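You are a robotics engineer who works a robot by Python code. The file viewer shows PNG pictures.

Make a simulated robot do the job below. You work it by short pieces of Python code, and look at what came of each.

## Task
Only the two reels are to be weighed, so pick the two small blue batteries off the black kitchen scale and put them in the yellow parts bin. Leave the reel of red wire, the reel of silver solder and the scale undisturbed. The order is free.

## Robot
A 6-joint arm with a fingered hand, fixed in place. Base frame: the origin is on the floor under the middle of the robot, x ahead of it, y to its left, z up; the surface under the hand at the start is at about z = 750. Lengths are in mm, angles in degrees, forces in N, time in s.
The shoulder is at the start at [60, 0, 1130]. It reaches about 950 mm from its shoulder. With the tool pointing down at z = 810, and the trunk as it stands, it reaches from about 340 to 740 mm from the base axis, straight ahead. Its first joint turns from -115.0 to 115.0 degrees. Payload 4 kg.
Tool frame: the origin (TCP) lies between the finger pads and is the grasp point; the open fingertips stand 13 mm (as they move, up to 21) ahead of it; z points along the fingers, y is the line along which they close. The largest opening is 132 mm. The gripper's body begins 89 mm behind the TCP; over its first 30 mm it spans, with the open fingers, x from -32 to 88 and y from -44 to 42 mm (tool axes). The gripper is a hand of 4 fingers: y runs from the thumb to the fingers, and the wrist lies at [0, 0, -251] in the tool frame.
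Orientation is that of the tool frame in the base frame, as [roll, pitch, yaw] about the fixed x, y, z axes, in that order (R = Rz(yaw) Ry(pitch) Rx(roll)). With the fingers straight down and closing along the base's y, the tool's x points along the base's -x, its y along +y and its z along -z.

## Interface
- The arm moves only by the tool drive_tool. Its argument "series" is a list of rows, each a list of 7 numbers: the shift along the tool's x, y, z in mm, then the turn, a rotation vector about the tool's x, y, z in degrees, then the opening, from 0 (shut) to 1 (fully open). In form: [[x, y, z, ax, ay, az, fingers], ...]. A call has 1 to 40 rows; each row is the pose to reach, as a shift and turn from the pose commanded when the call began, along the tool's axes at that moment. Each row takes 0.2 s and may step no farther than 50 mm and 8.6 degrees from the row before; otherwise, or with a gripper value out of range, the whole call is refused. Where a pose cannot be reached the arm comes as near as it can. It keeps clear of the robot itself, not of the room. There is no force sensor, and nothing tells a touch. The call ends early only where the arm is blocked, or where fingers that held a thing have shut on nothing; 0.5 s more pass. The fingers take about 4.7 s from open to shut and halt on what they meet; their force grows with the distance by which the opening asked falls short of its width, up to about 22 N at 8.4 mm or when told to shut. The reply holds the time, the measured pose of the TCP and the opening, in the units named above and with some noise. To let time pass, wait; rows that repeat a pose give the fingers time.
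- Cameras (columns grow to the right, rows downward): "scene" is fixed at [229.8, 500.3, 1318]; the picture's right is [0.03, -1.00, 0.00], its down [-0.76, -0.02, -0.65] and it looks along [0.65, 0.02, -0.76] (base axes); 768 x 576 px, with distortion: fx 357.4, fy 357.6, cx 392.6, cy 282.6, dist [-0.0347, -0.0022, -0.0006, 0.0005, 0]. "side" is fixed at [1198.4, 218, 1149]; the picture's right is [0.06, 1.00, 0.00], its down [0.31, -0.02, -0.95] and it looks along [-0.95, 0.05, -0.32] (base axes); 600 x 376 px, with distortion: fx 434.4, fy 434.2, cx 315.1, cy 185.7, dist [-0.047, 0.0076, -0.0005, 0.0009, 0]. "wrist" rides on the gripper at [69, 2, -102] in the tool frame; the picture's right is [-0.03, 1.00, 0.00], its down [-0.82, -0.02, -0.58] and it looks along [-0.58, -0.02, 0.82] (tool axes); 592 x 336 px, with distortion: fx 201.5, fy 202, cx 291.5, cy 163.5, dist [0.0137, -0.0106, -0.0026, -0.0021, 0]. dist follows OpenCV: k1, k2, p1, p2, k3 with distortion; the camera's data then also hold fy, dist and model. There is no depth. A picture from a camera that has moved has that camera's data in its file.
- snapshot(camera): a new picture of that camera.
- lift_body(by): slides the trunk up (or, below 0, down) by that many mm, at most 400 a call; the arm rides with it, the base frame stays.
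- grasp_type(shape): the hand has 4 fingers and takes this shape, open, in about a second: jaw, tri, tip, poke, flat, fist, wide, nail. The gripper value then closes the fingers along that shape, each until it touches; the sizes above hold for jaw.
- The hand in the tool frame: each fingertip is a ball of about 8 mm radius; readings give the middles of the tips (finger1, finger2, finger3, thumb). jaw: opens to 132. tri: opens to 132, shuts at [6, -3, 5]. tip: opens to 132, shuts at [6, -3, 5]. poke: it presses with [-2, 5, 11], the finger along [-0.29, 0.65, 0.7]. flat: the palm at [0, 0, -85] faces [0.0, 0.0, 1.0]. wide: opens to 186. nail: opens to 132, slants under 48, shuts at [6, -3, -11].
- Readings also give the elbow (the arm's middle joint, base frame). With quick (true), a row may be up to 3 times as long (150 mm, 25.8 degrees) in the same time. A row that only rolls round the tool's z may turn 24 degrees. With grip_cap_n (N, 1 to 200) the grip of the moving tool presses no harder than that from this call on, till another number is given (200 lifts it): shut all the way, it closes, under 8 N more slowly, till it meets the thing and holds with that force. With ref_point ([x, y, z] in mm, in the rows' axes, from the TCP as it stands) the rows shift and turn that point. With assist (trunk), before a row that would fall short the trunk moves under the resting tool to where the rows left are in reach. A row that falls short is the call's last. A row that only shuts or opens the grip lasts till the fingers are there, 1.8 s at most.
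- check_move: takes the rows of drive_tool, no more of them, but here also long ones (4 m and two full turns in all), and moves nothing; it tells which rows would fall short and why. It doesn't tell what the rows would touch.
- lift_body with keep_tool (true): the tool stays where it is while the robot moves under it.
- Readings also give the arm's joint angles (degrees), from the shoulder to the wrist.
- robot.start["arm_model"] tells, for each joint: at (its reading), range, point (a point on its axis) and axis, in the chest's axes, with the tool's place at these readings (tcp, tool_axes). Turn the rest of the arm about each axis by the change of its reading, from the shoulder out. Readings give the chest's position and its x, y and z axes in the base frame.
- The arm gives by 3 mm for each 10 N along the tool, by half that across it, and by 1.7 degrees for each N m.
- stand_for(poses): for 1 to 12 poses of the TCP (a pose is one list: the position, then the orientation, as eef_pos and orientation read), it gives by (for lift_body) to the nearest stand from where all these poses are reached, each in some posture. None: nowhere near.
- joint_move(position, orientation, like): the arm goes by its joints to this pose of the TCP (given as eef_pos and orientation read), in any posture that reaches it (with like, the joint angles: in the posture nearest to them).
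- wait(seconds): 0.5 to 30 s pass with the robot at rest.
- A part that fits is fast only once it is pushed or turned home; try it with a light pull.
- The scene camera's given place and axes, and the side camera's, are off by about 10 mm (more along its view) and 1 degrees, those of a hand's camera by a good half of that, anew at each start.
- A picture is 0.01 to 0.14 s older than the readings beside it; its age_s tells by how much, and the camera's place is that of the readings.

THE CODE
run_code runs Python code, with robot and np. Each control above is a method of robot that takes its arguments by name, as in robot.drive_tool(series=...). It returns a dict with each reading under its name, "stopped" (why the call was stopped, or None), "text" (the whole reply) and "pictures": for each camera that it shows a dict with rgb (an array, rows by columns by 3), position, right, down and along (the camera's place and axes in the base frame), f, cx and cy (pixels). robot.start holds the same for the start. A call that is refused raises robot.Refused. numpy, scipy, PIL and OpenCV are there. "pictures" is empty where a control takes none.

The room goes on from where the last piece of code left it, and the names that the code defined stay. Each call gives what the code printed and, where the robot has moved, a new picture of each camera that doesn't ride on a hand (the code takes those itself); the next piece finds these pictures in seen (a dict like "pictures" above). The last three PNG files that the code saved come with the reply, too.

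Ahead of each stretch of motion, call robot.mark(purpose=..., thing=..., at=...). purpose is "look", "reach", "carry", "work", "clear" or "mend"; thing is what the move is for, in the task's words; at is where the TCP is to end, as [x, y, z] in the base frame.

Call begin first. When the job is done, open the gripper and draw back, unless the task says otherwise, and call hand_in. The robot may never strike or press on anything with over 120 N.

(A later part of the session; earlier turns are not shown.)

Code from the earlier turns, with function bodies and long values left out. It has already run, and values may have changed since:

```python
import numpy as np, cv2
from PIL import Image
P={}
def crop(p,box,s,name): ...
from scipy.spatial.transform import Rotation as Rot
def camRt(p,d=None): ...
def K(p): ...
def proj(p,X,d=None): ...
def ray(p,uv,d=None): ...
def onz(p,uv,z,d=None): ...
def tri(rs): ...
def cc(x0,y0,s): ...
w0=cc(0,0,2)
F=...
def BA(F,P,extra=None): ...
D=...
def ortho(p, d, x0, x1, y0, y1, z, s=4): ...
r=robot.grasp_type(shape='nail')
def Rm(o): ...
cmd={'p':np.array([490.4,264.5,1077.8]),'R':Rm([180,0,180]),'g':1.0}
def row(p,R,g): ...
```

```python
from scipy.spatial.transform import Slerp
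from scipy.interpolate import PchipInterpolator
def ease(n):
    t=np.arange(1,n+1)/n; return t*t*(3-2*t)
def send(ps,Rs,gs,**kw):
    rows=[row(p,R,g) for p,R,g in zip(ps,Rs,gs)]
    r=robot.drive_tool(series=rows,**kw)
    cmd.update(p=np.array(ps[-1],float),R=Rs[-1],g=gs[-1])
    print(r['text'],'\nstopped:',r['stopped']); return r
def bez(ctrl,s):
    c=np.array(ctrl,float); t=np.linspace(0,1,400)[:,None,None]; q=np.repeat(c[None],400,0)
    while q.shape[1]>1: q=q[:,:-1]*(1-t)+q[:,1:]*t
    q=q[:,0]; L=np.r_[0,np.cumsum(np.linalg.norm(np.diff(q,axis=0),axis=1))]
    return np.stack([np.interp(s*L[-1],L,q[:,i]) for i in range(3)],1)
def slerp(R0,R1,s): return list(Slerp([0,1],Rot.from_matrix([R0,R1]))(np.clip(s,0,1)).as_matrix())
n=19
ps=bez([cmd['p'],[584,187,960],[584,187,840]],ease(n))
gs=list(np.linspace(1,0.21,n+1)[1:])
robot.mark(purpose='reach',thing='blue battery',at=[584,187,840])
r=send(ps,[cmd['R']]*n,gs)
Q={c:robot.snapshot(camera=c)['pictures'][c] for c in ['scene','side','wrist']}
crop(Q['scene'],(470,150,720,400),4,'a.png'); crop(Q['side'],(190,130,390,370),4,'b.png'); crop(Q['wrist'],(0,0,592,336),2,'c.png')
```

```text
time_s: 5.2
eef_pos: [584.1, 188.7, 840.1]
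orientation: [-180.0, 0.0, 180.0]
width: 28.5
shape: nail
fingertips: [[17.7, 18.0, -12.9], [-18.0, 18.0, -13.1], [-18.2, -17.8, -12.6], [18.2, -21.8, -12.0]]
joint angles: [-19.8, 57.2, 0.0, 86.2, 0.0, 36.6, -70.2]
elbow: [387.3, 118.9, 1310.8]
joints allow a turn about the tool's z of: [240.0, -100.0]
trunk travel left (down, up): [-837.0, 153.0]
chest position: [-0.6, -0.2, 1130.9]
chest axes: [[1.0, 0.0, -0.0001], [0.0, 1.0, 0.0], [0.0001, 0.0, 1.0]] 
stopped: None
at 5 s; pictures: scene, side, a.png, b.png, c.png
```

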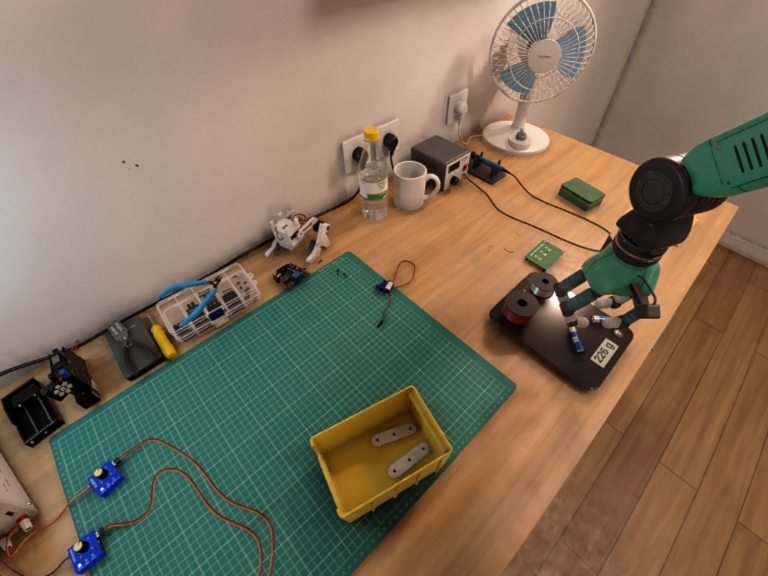

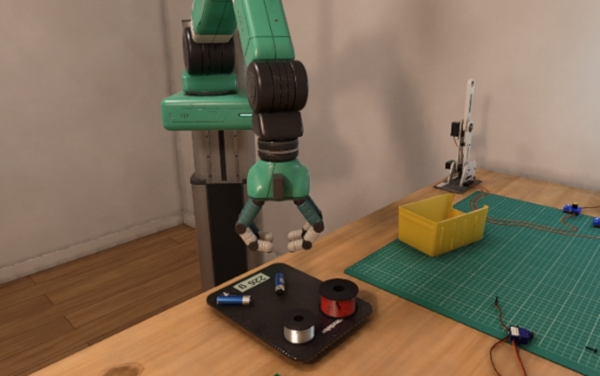

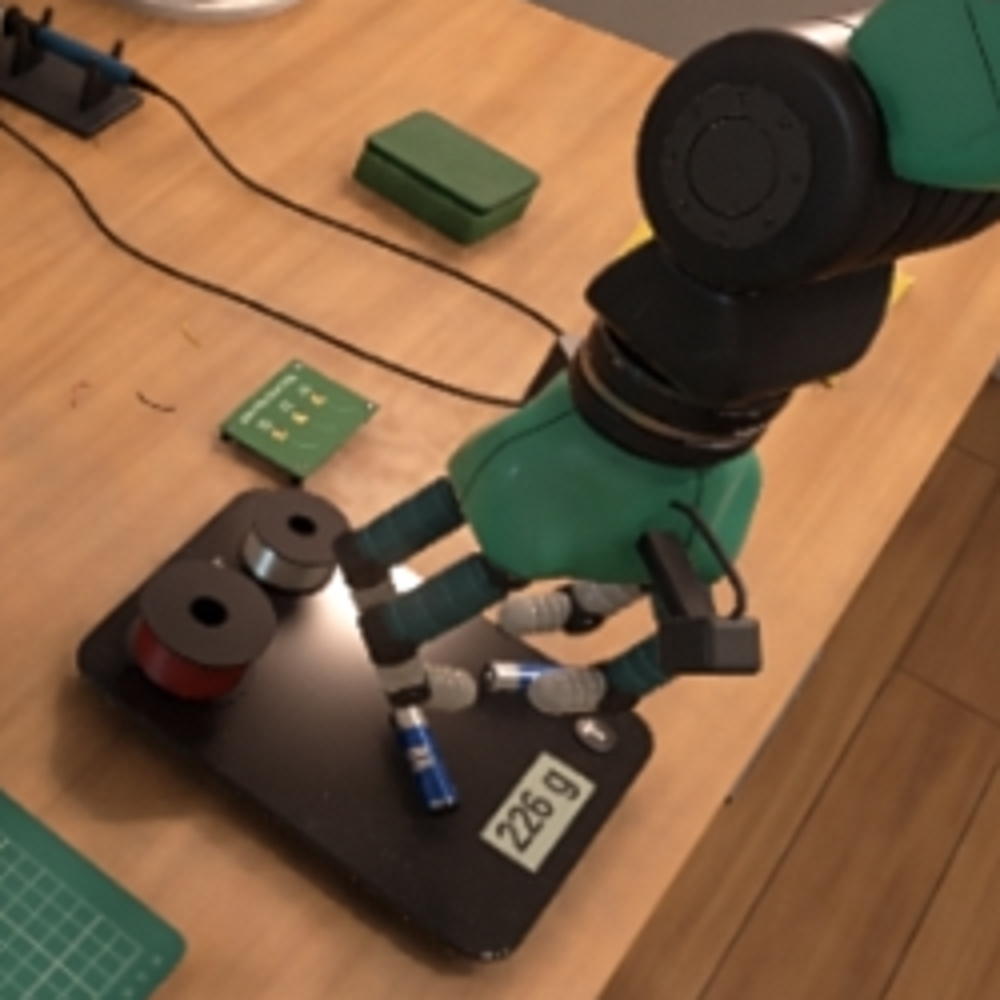

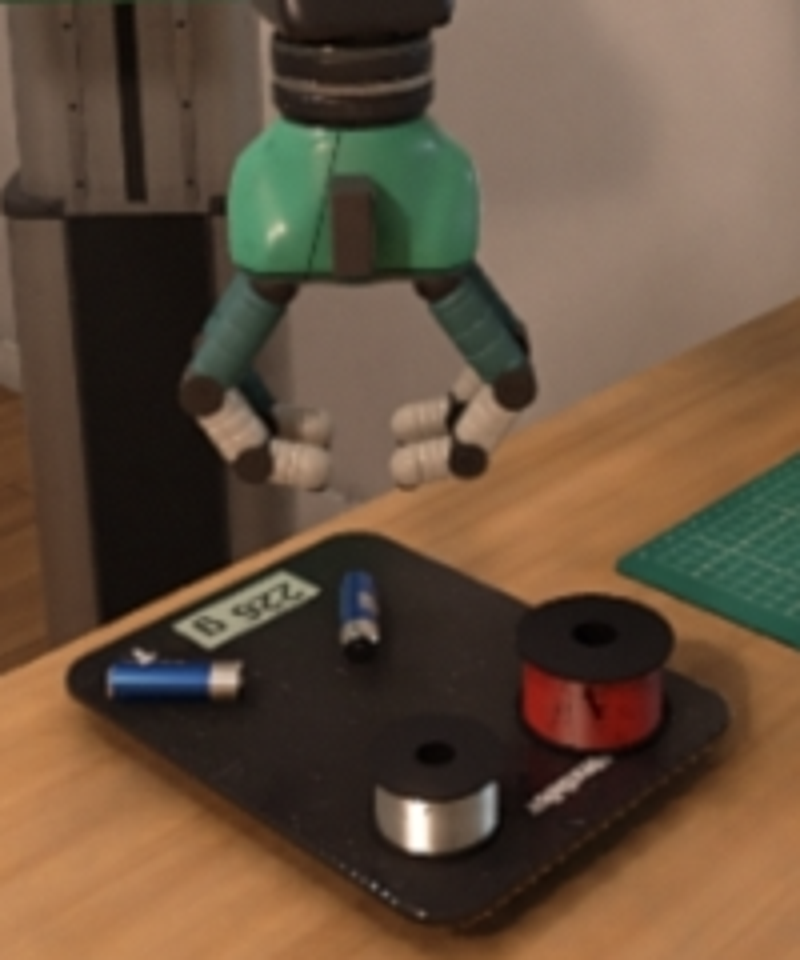

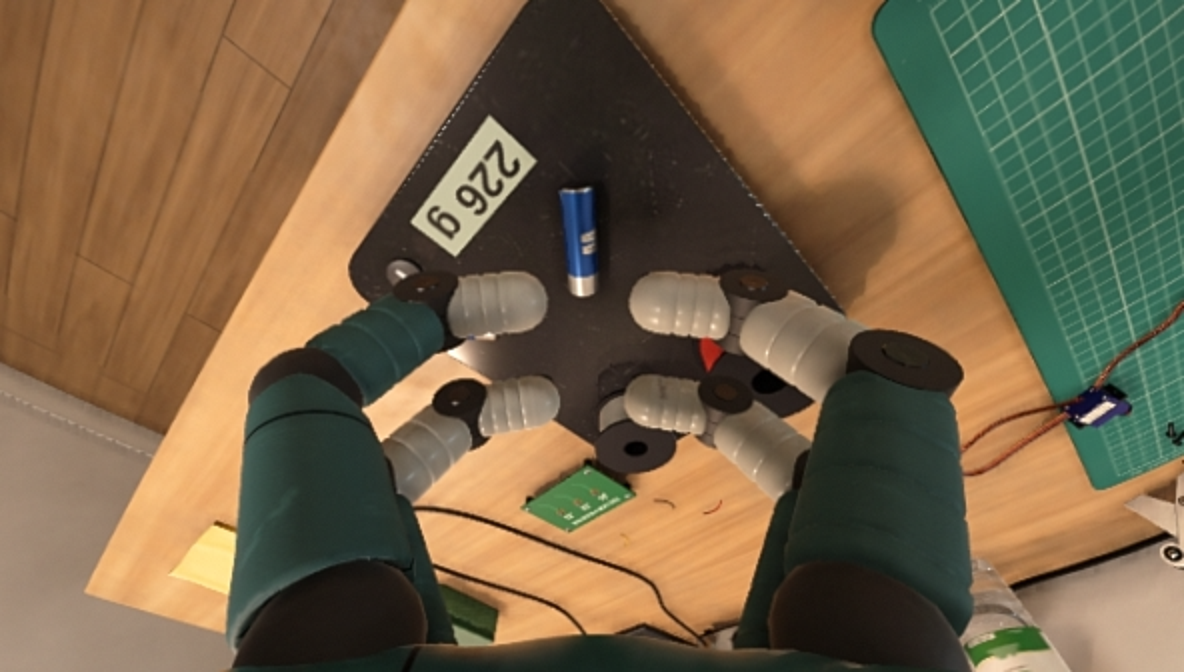

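```python
P['w2']=Q['wrist']; print({k:v for k,v in Q['wrist'].items() if k!='rgb'})
crop(Q['wrist'],(170,45,320,165),8,'a.png'); crop(Q['wrist'],(250,190,400,280),8,'b.png'); crop(P['wrist'],(235,150,325,215),10,'c.png')
```

```text
{'position': array([516.4, 190.8, 942.3]), 'right': array([ 2.680e-02,  9.996e-01, -9.000e-04]), 'down': array([ 0.8172, -0.0214,  0.5761]), 'along': array([ 0.5758, -0.0162, -0.8174]), 'f': 201.5, 'cx': 291.5, 'cy': 163.5, 'fy': 202.0, 'dist': array([ 0.0137, -0.0106, -0.0026, -0.0021,  0.    ]), 'model': 'radial', 'age_s': 0.046}
at 5 s; pictures: a.png, b.png, c.png
```

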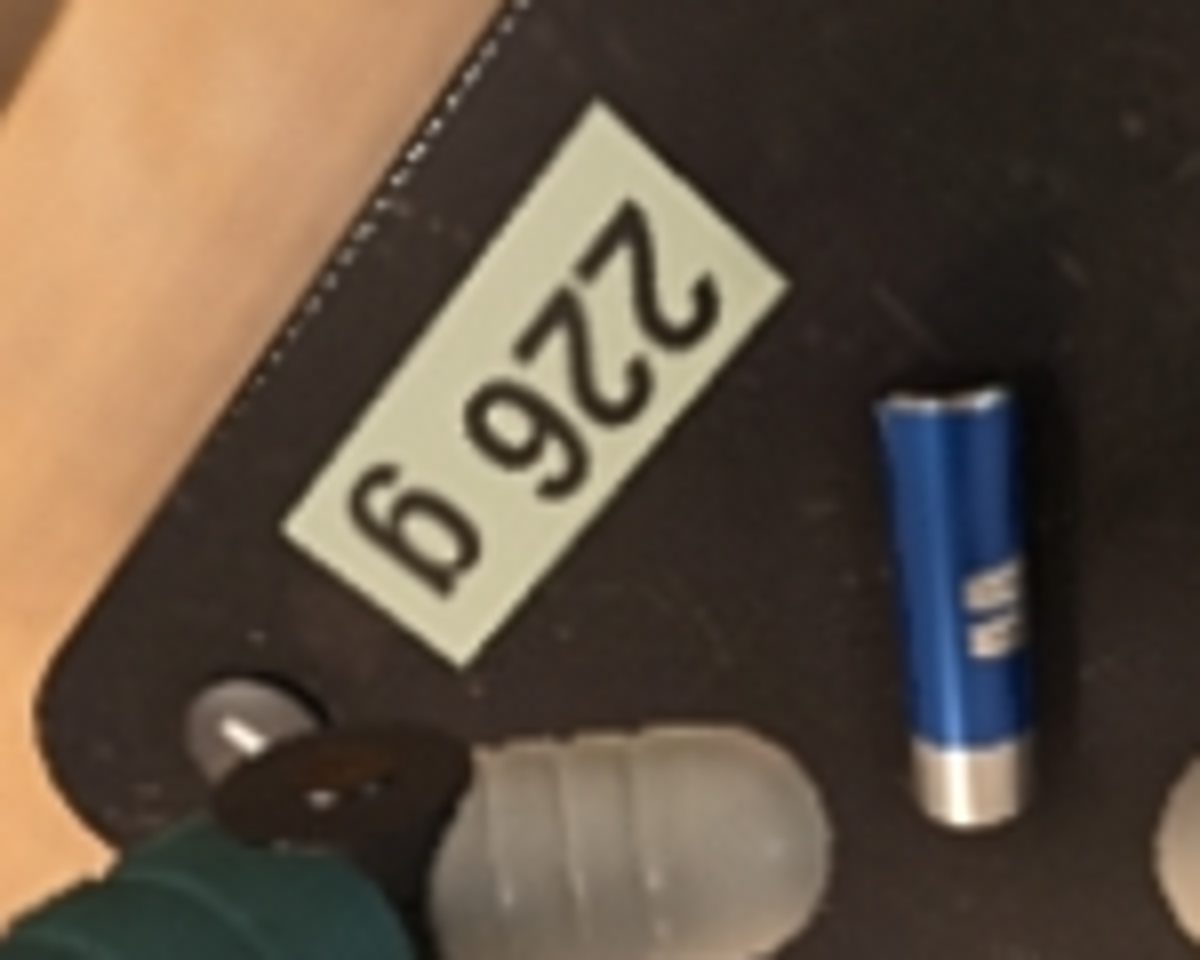

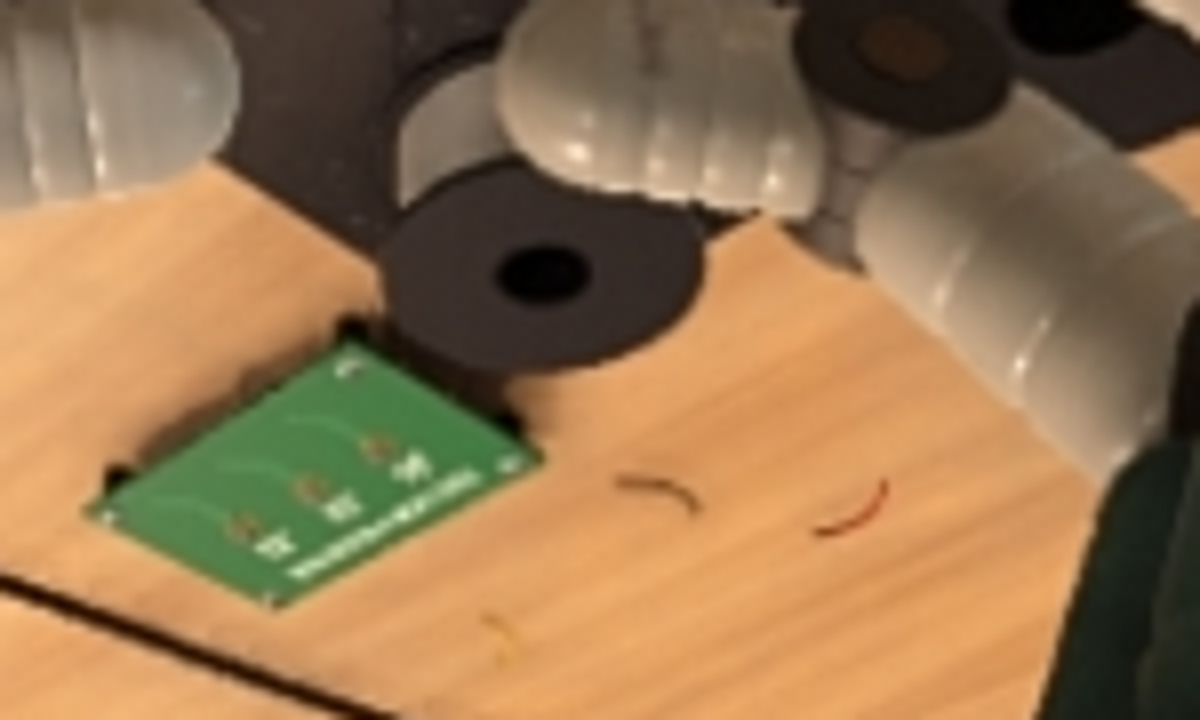

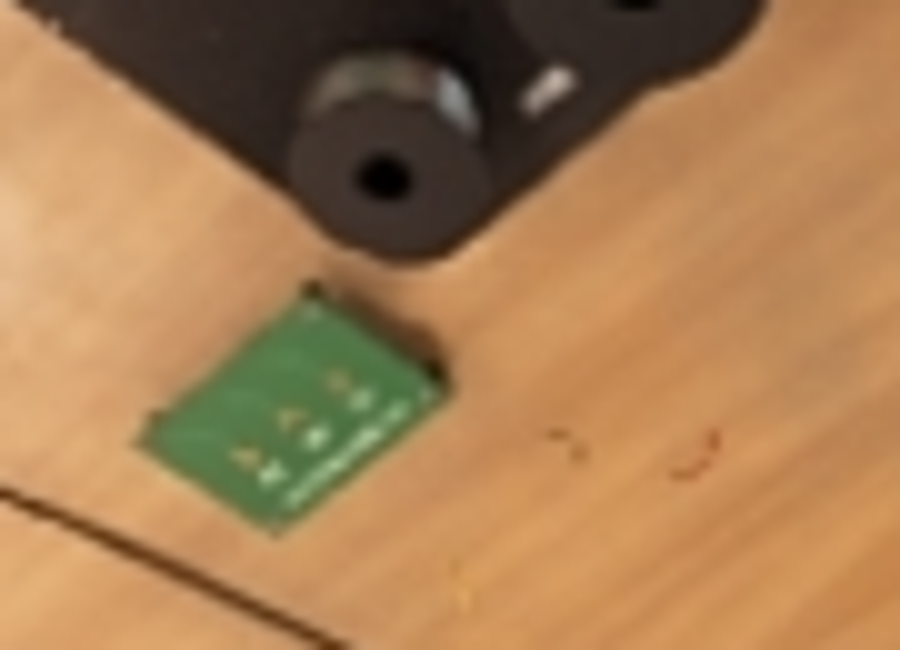

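```python
a=cc(170,45,8); b=cc(250,190,8); c_=cc(235,150,10)
F['gU']['w2']=a(461,669); F['gL']['w2']=a(279,529); F['2L']['w2']=a(598,96); F['2U']['w2']=a(793,284)
F['sil']['w2']=b(544,274); F['mat']['w2']=w0(872,28)
F['pcb1']={'wrist':c_(137,440),'w2':b(81,514)}; F['pcb2']={'wrist':c_(275,537),'w2':b(271,614)}; F['pcb3']={'wrist':c_(453,397),'w2':b(546,460)}
F2={k:v for k,v in F.items() if k not in('T','mat')}
def ex(D,X):
    zs=np.array([X['bin%d'%i][2] for i in (1,2,3,4)]); r=list((zs-zs.mean())/0.7)
    T=np.array([584.1,188.7,840.1]); R=Rm([180,0,180])
    m=proj(P['w2'],T+R@[-18.1,0.1,-12.85],D['wrist'])[0]; r+=[(m[0]-295.75)/0.7,(m[1]-201.0)/1.2]
    m=proj(P['w2'],T+R@[17.7,10,-12.9],D['wrist'])[0]; r+=[(m[0]-314)/1.0,(m[1]-151.0)/1.2]
    e=cc(190,130,4)
    r+=list((proj(P['side'],T+R@[-18.1,0.1,-12.85],D['side'])[0]-e(361,467))/0.6)
    return r
D,X=BA(F2,P,ex); print(np.round(ex(D,X),1))
for k in F2: print(k,[ (c,(proj(P[c],X[k],D['wrist' if c[0]=='w' else c])[0]-uv).round(1).tolist()) for c,uv in F2[k].items()])
print('mat',tri([ray(P[c],uv,D['wrist' if c[0]=='w' else c]) for c,uv in F['mat'].items()]))
zs=X['gU'][2]
Image.fromarray(np.hstack([ortho(P[c],D['wrist' if c[0]=='w' else c],540,660,80,215,zs+7,5) for c in ['w2','wrist']])).save('a.png')
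Image.fromarray(np.hstack([ortho(P[c],D['wrist' if c[0]=='w' else c],540,660,80,215,zs+7,5) for c in ['scene','side']])).save('b.png')
```

```text
cost 24.732451194709967
scene [-1.03 -1.46 10.2  -0.79 -0.25 -0.18] [3.43 3.42 4.   0.32 0.3  0.28]
side [-2.98 -1.32 -9.96  0.19  0.5   0.18] [3.33 3.78 3.48 0.3  0.27 0.26]
wrist [-2.67 -4.98 -6.57  0.27 -0.07  0.36] [0.42 0.62 1.55 0.11 0.09 0.26]
red [642.7 275.1 801.6] [1.2 0.7 1.1]
sil [703.5 214.5 793.3] [1.1 0.6 1. ]
gU [592.4 123.7 767.1] [0.9 0.7 1.2]
gL [574.7 107.3 767.2] [1.  0.8 1.2]
2L [531.8 150.4 767.2] [1.  0.7 1.2]
2U [549.2 167.8 767.2] [0.9 0.6 1.2]
Ac [582.6 184.8 774.6] [1.  0.7 1.2]
Bc [626.5 115.1 775.1] [1.1 0.8 1.2]
bin1 [464.3 478.5 826.4] [1.7 1.5 1.8]
bin2 [378.3 428.8 827. ] [1.9 1.6 1.8]
bin3 [300.8 562.2 826.8] [2.6 2.4 2.1]
bin4 [387.  611.6 827.4] [2.4 2.4 2. ]
pcb1 [821.3 129.2 760.1] [4.3 1.4 3. ]
pcb2 [862.1 166.3 759.9] [4.3 1.3 2.8]
pcb3 [807.2 223.7 758.1] [3.7 1.1 2.8]
[-0.7  0.1 -0.1  0.7  0.  -1.2 -0.3  0.7  0.3 -0.5]
red [('scene', [0.2, -0.0]), ('side', [-0.1, 0.1]), ('wrist', [0.3, 0.0])]
sil [('scene', [0.3, 0.1]), ('side', [-0.3, 0.1]), ('wrist', [0.4, -0.1]), ('w2', [0.3, 0.1])]
gU [('scene', [-0.0, -0.4]), ('side', [0.9, -0.2]), ('wrist', [0.0, -0.2]), ('w2', [-0.4, 0.1])]
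gL [('scene', [0.1, 0.5]), ('side', [-0.1, 0.2]), ('wrist', [0.0, 0.2]), ('w2', [0.1, 0.0])]
2L [('scene', [-0.2, -0.1]), ('side', [-0.4, -0.1]), ('wrist', [0.1, -0.1]), ('w2', [0.0, -0.1])]
2U [('scene', [-0.1, -0.5]), ('side', [0.2, 0.3]), ('wrist', [-0.1, -0.2]), ('w2', [-0.1, -0.2])]
Ac [('scene', [0.0, 0.2]), ('side', [-0.0, -0.0]), ('wrist', [0.1, 0.2])]
Bc [('scene', [-0.2, -0.0]), ('side', [-0.2, -0.1]), ('wrist', [0.0, -0.1])]
bin1 [('scene', [0.2, 0.2]), ('side', [0.6, -0.6]), ('wrist', [-0.2, 0.2])]
bin2 [('scene', [0.1, 0.0]), ('side', [0.1, 0.1])]
bin3 [('scene', [-0.4, -0.1]), ('side', [-1.2, -0.0])]
bin4 [('scene', [0.1, 0.1]), ('side', [0.2, 0.3])]
pcb1 [('wrist', [-0.7, 0.1]), ('w2', [0.3, -0.1])]
pcb2 [('wrist', [-0.2, 0.1]), ('w2', [0.1, -0.0])]
pcb3 [('wrist', [0.2, -0.1]), ('w2', [-0.1, 0.1])]
mat [505.31580575 300.17900151 749.18599796]
at 5 s; pictures: a.png, b.png
```

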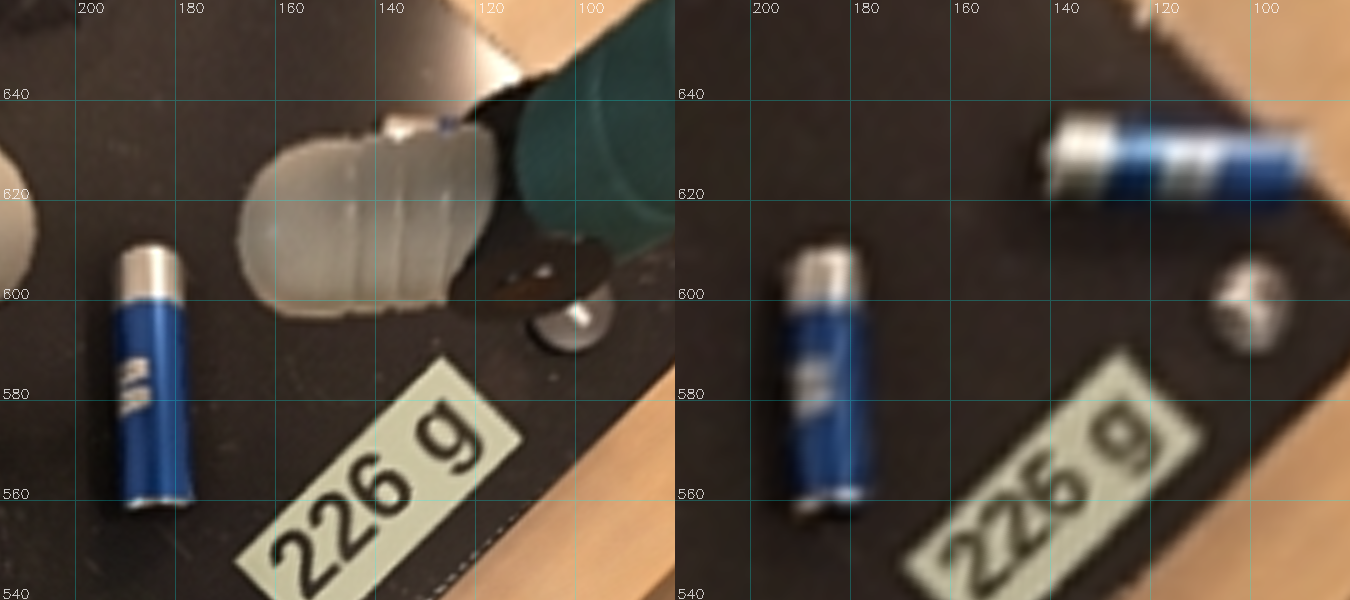

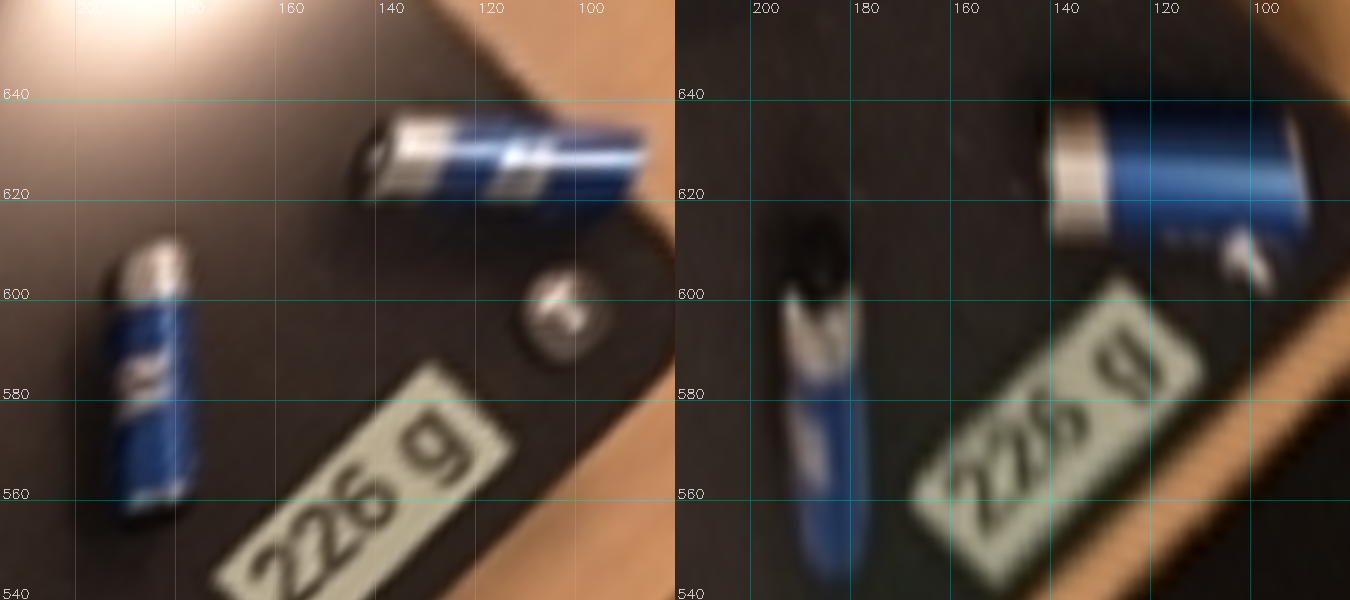

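```python
robot.mark(purpose='mend',thing='blue battery',at=[584,188,840])
r=robot.grasp_type(shape='jaw'); print(r['text'])
cmd['p']=np.array([584.1,188.6,840.1])   # take the measured pose as the reference
g0=r['width']/132
n=max(6,int(np.ceil((g0-0.22)*4.7/0.2)))
robot.mark(purpose='reach',thing='blue battery',at=[582.8,184.6,782])
s=ease(n); RA=Rm([180,0,181.7])
r=send(bez([cmd['p'],[582.8,184.6,825],[582.8,184.6,806]],s),slerp(cmd['R'],RA,s),list(np.linspace(g0,0.22,n+1)[1:]))
def look(sc=(470,200,720,400),sd=(190,170,390,370)):
    Q={c:robot.snapshot(camera=c)['pictures'][c] for c in ['scene','side','wrist']}
    crop(Q['scene'],sc,4,'a.png'); crop(Q['side'],sd,5,'b.png'); crop(Q['wrist'],(0,0,592,336),2,'c.png'); return Q
Q=look()
```

```text
time_s: 6.2
eef_pos: [584.2, 188.6, 840.4]
orientation: [-180.0, 0.0, -179.9]
width: 127.5
shape: jaw
fingertips: [[17.5, 71.5, 5.9], [-17.5, 71.3, 6.1], [-18.2, -72.6, 6.2], [17.9, -71.4, 6.3]]
joint angles: [-19.8, 57.2, 0.0, 86.2, 0.0, 36.6, -70.2]
elbow: [387.3, 118.9, 1310.8]
trunk travel left (down, up): [-837.0, 153.0]
chest position: [-0.7, -0.2, 1130.9]
chest axes: [[1.0, 0.0, 0.0], [0.0, 1.0, 0.0], [0.0, 0.0, 1.0]]
time_s: 10.8
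eef_pos: [582.7, 184.7, 806.7]
orientation: [180.0, -0.1, -178.4]
width: 28.4
shape: jaw
fingertips: [[17.6, 21.2, 5.1], [-17.7, 21.2, 5.0], [-17.2, -20.7, 4.8], [18.6, -22.6, 5.1]]
joint angles: [-19.4, 60.7, 0.0, 85.9, 0.0, 33.3, -72.1]
elbow: [400.7, 119.1, 1286.7]
joints allow a turn about the tool's z of: [240.0, -100.0]
trunk travel left (down, up): [-837.0, 153.0]
chest position: [-0.7, -0.2, 1130.9]
chest axes: [[1.0, 0.0, 0.0], [0.0, 1.0, 0.0], [0.0, 0.0, 1.0]] 
stopped: None
at 11 s; pictures: scene, side, a.png, b.png, c.png
```

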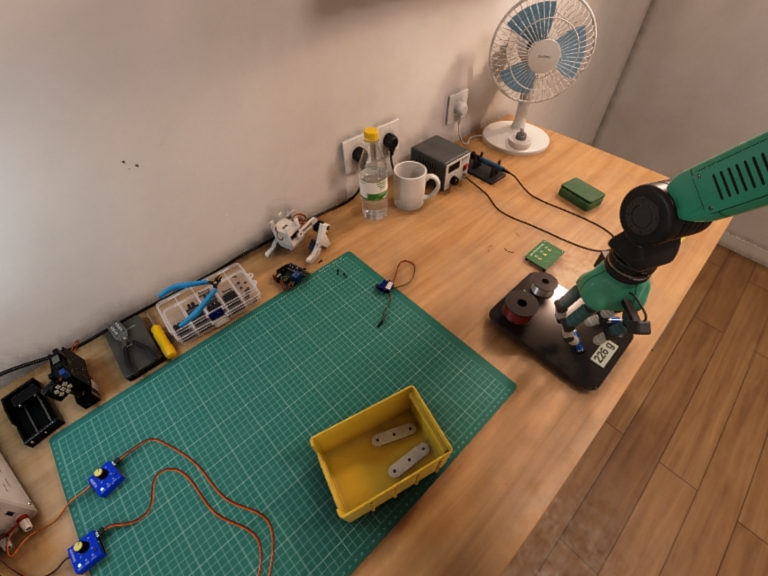

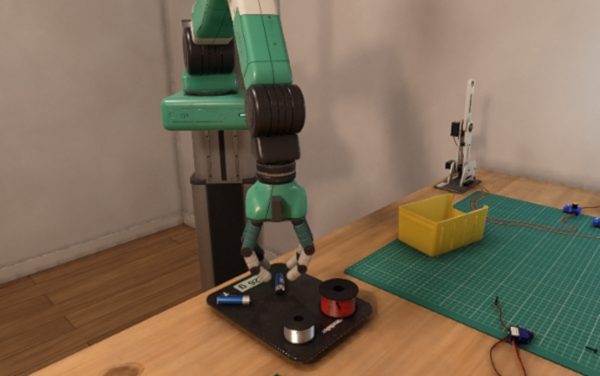

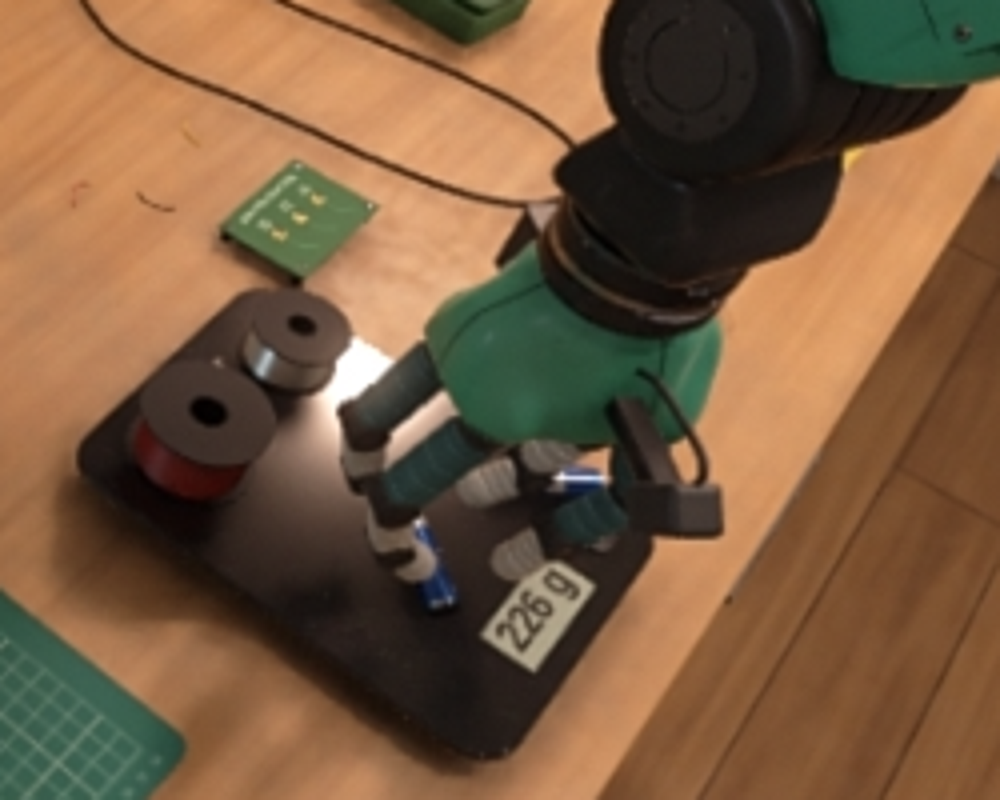

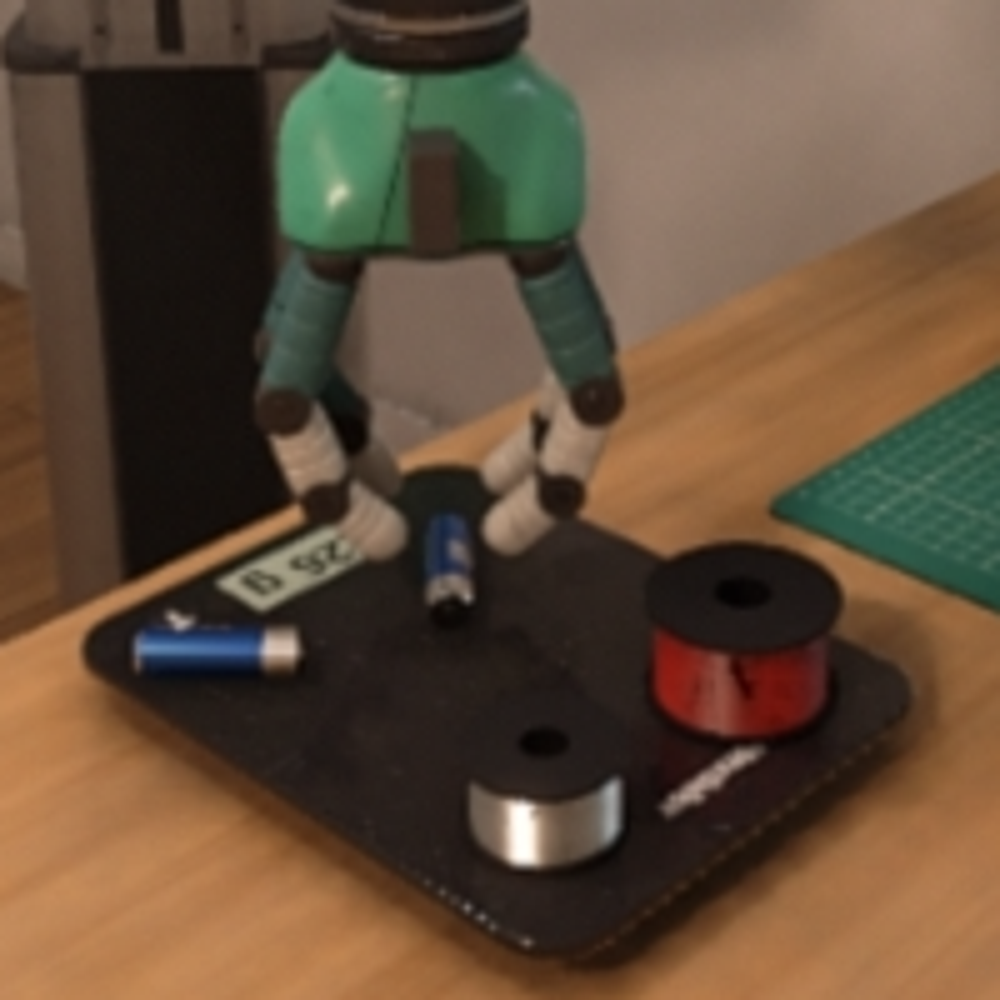

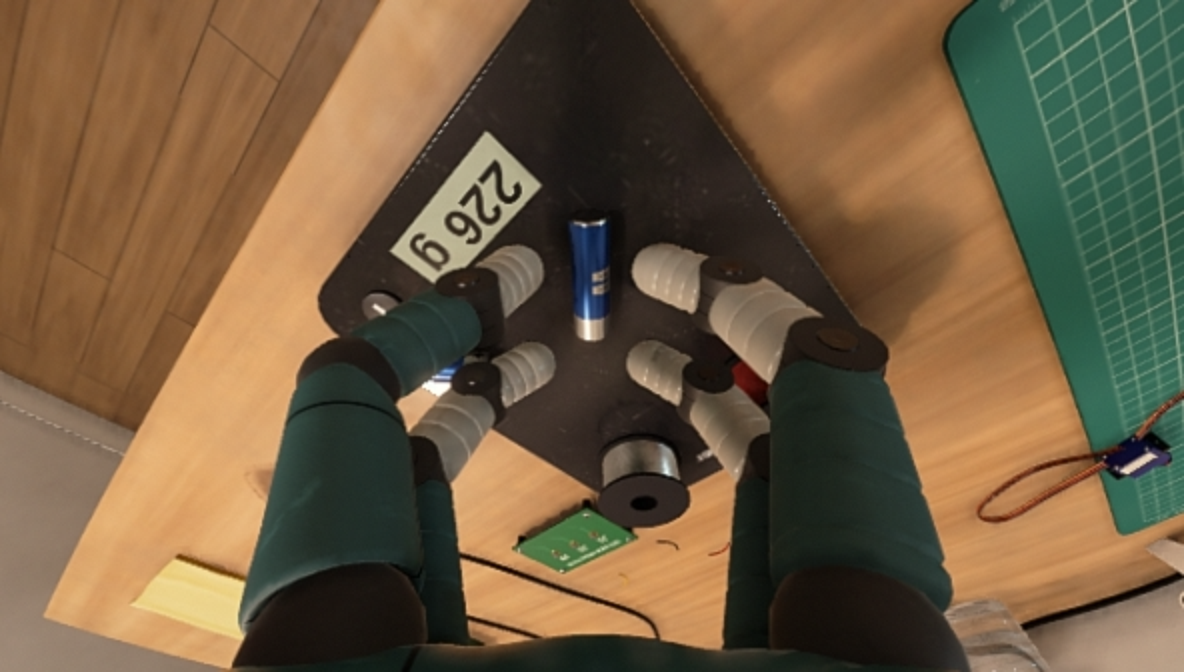

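```python
P['w3']=Q['wrist']
robot.mark(purpose='reach',thing='blue battery',at=[582.8,184.6,781])
s=ease(5); ps=list(bez([cmd['p'],[582.8,184.6,780.8]],s)); ps+=[ps[-1]]*2
r=send(ps,[RA]*7,[0.22]*5+[0.17,0.0],grip_cap_n=10)
Q=look()
```

```text
time_s: 13.7
eef_pos: [582.9, 186.0, 781.3]
orientation: [180.0, -0.1, -178.4]
width: 17.3
shape: jaw
fingertips: [[17.9, 11.0, 3.2], [-17.2, 11.5, 5.1], [-17.9, -11.8, 4.0], [18.3, -12.9, 4.1]]
joint angles: [-19.4, 63.7, 0.0, 84.8, 0.0, 31.5, -72.1]
elbow: [403.4, 120.7, 1272.1]
joints allow a turn about the tool's z of: [240.0, -100.0]
trunk travel left (down, up): [-837.0, 153.0]
chest position: [-0.7, -0.2, 1130.9]
chest axes: [[1.0, 0.0, 0.0], [0.0, 1.0, 0.0], [0.0, 0.0, 1.0]] 
stopped: None
at 14 s; pictures: scene, side, a.png, b.png, c.png
```

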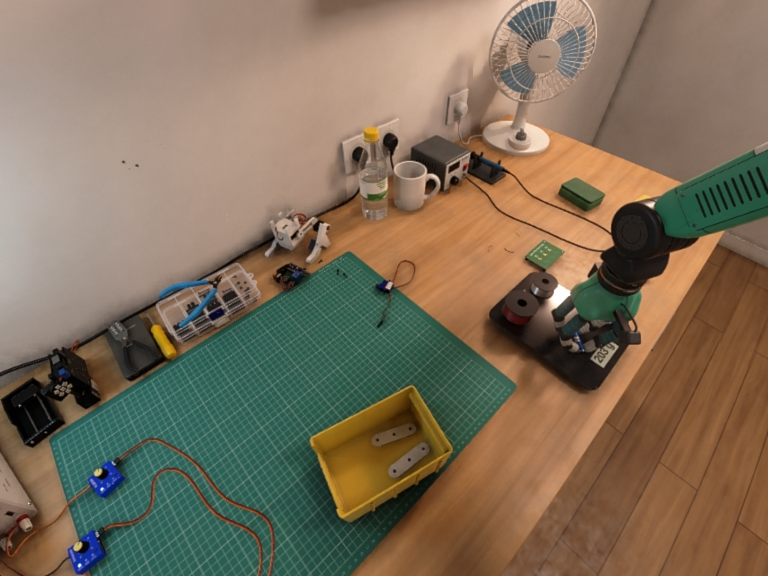

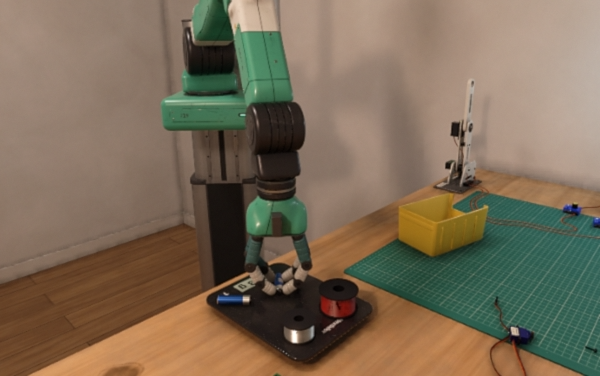

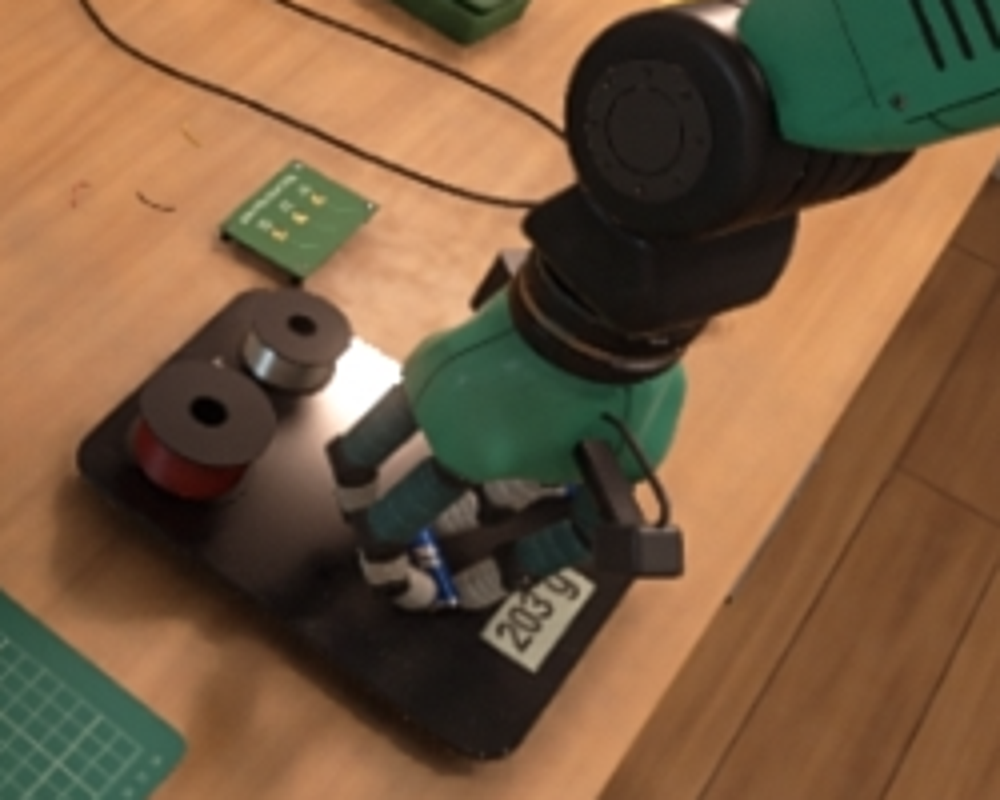

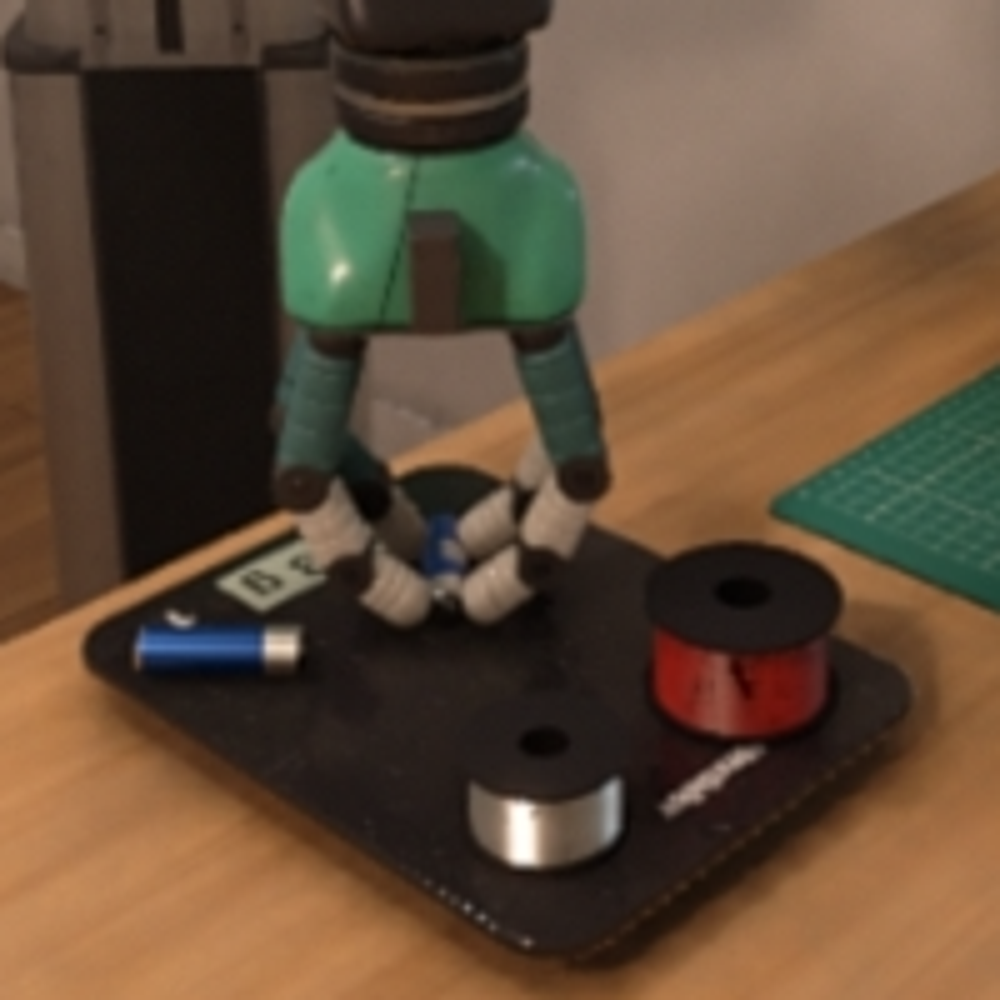

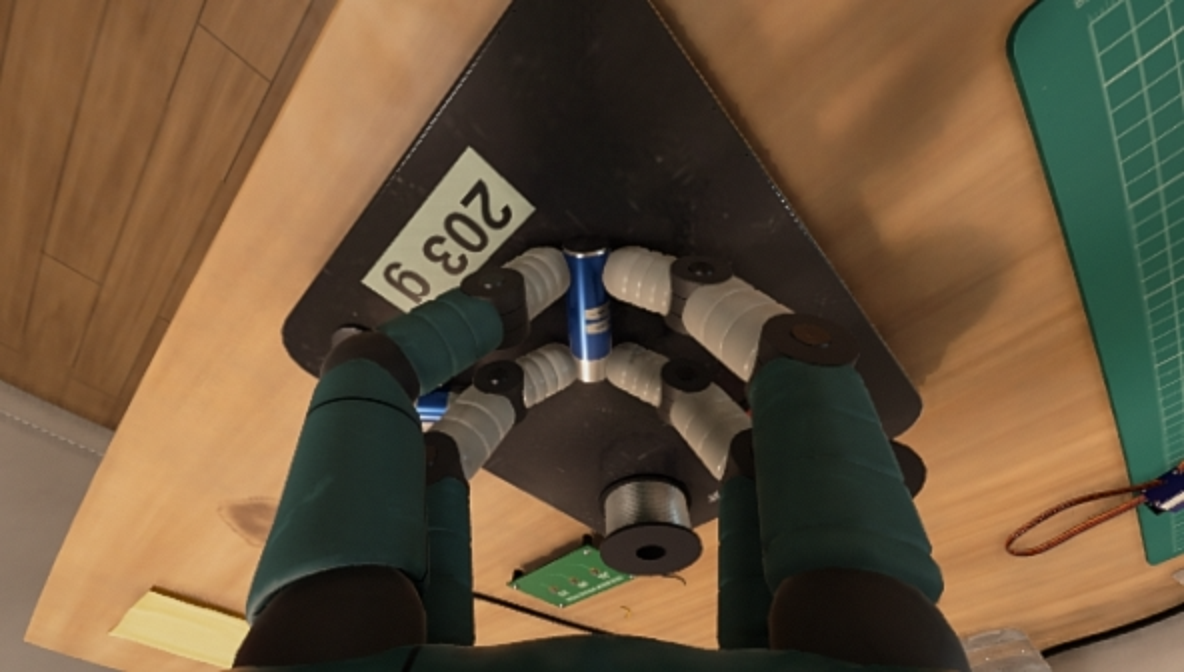

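```python
P['w4']=Q['wrist']
bc=np.mean([X['bin%d'%i] for i in (1,2,3,4)],0); u=(X['bin3']+X['bin4']-X['bin1']-X['bin2']); u[2]=0; u/=np.linalg.norm(u); v=np.array([u[1],-u[0],0])
print(bc,u)
tA=bc+18*u; RB=Rm([180,0,210.1])
robot.mark(purpose='carry',thing='blue battery',at=[float(tA[0]),float(tA[1]),768])
n=20; s=ease(n)
ps=bez([cmd['p'],[582.8,184.6,900],[540,260,890],[tA[0],tA[1],925],[tA[0],tA[1],852]],s); print(ps.round())
r=send(ps,slerp(RA,RB,(s-0.08)/0.8),[0.0]*n)
Q=look((280,330,530,560),(360,90,540,280))
```

```text
[382.60418442 520.25149794 826.88985245] [-0.50239538  0.86463801  0.        ]
[[583. 185. 784.]
 [583. 185. 794.]
 [581. 187. 810.]
 [578. 193. 830.]
 [571. 206. 850.]
 [558. 226. 866.]
 [543. 252. 878.]
 [526. 280. 885.]
 [509. 311. 891.]
 [490. 342. 894.]
 [471. 373. 896.]
 [453. 403. 896.]
 [436. 432. 895.]
 [419. 460. 893.]
 [405. 484. 889.]
 [392. 505. 883.]
 [382. 522. 875.]
 [376. 532. 865.]
 [374. 536. 855.]
 [374. 536. 852.]]
time_s: 16.3
eef_pos: [465.8, 378.1, 894.7]
orientation: [-180.0, 0.2, -160.2]
width: 0.0
shape: jaw
fingertips: [[17.7, 6.7, 4.8], [-17.8, 8.1, 5.1], [-17.5, -8.3, 4.5], [18.0, -7.7, 5.2]]
joint angles: [-43.0, 51.1, 0.0, 87.3, -0.2, 41.5, -66.6]
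elbow: [302.4, 223.2, 1344.1]
joints allow a turn about the tool's z of: [240.0, -100.0]
trunk travel left (down, up): [-837.0, 153.0]
chest position: [-1.0, 0.1, 1130.9]
chest axes: [[1.0, -0.0001, 0.0003], [0.0001, 1.0, -0.0004], [-0.0003, 0.0004, 1.0]]
stopped in row 12: the held thing left the tool; the commanded pose is now the measured one 
stopped: stopped in row 12: the held thing left the tool; the commanded pose is now the measured one
at 17 s; pictures: scene, side, a.png, b.png, c.png
```

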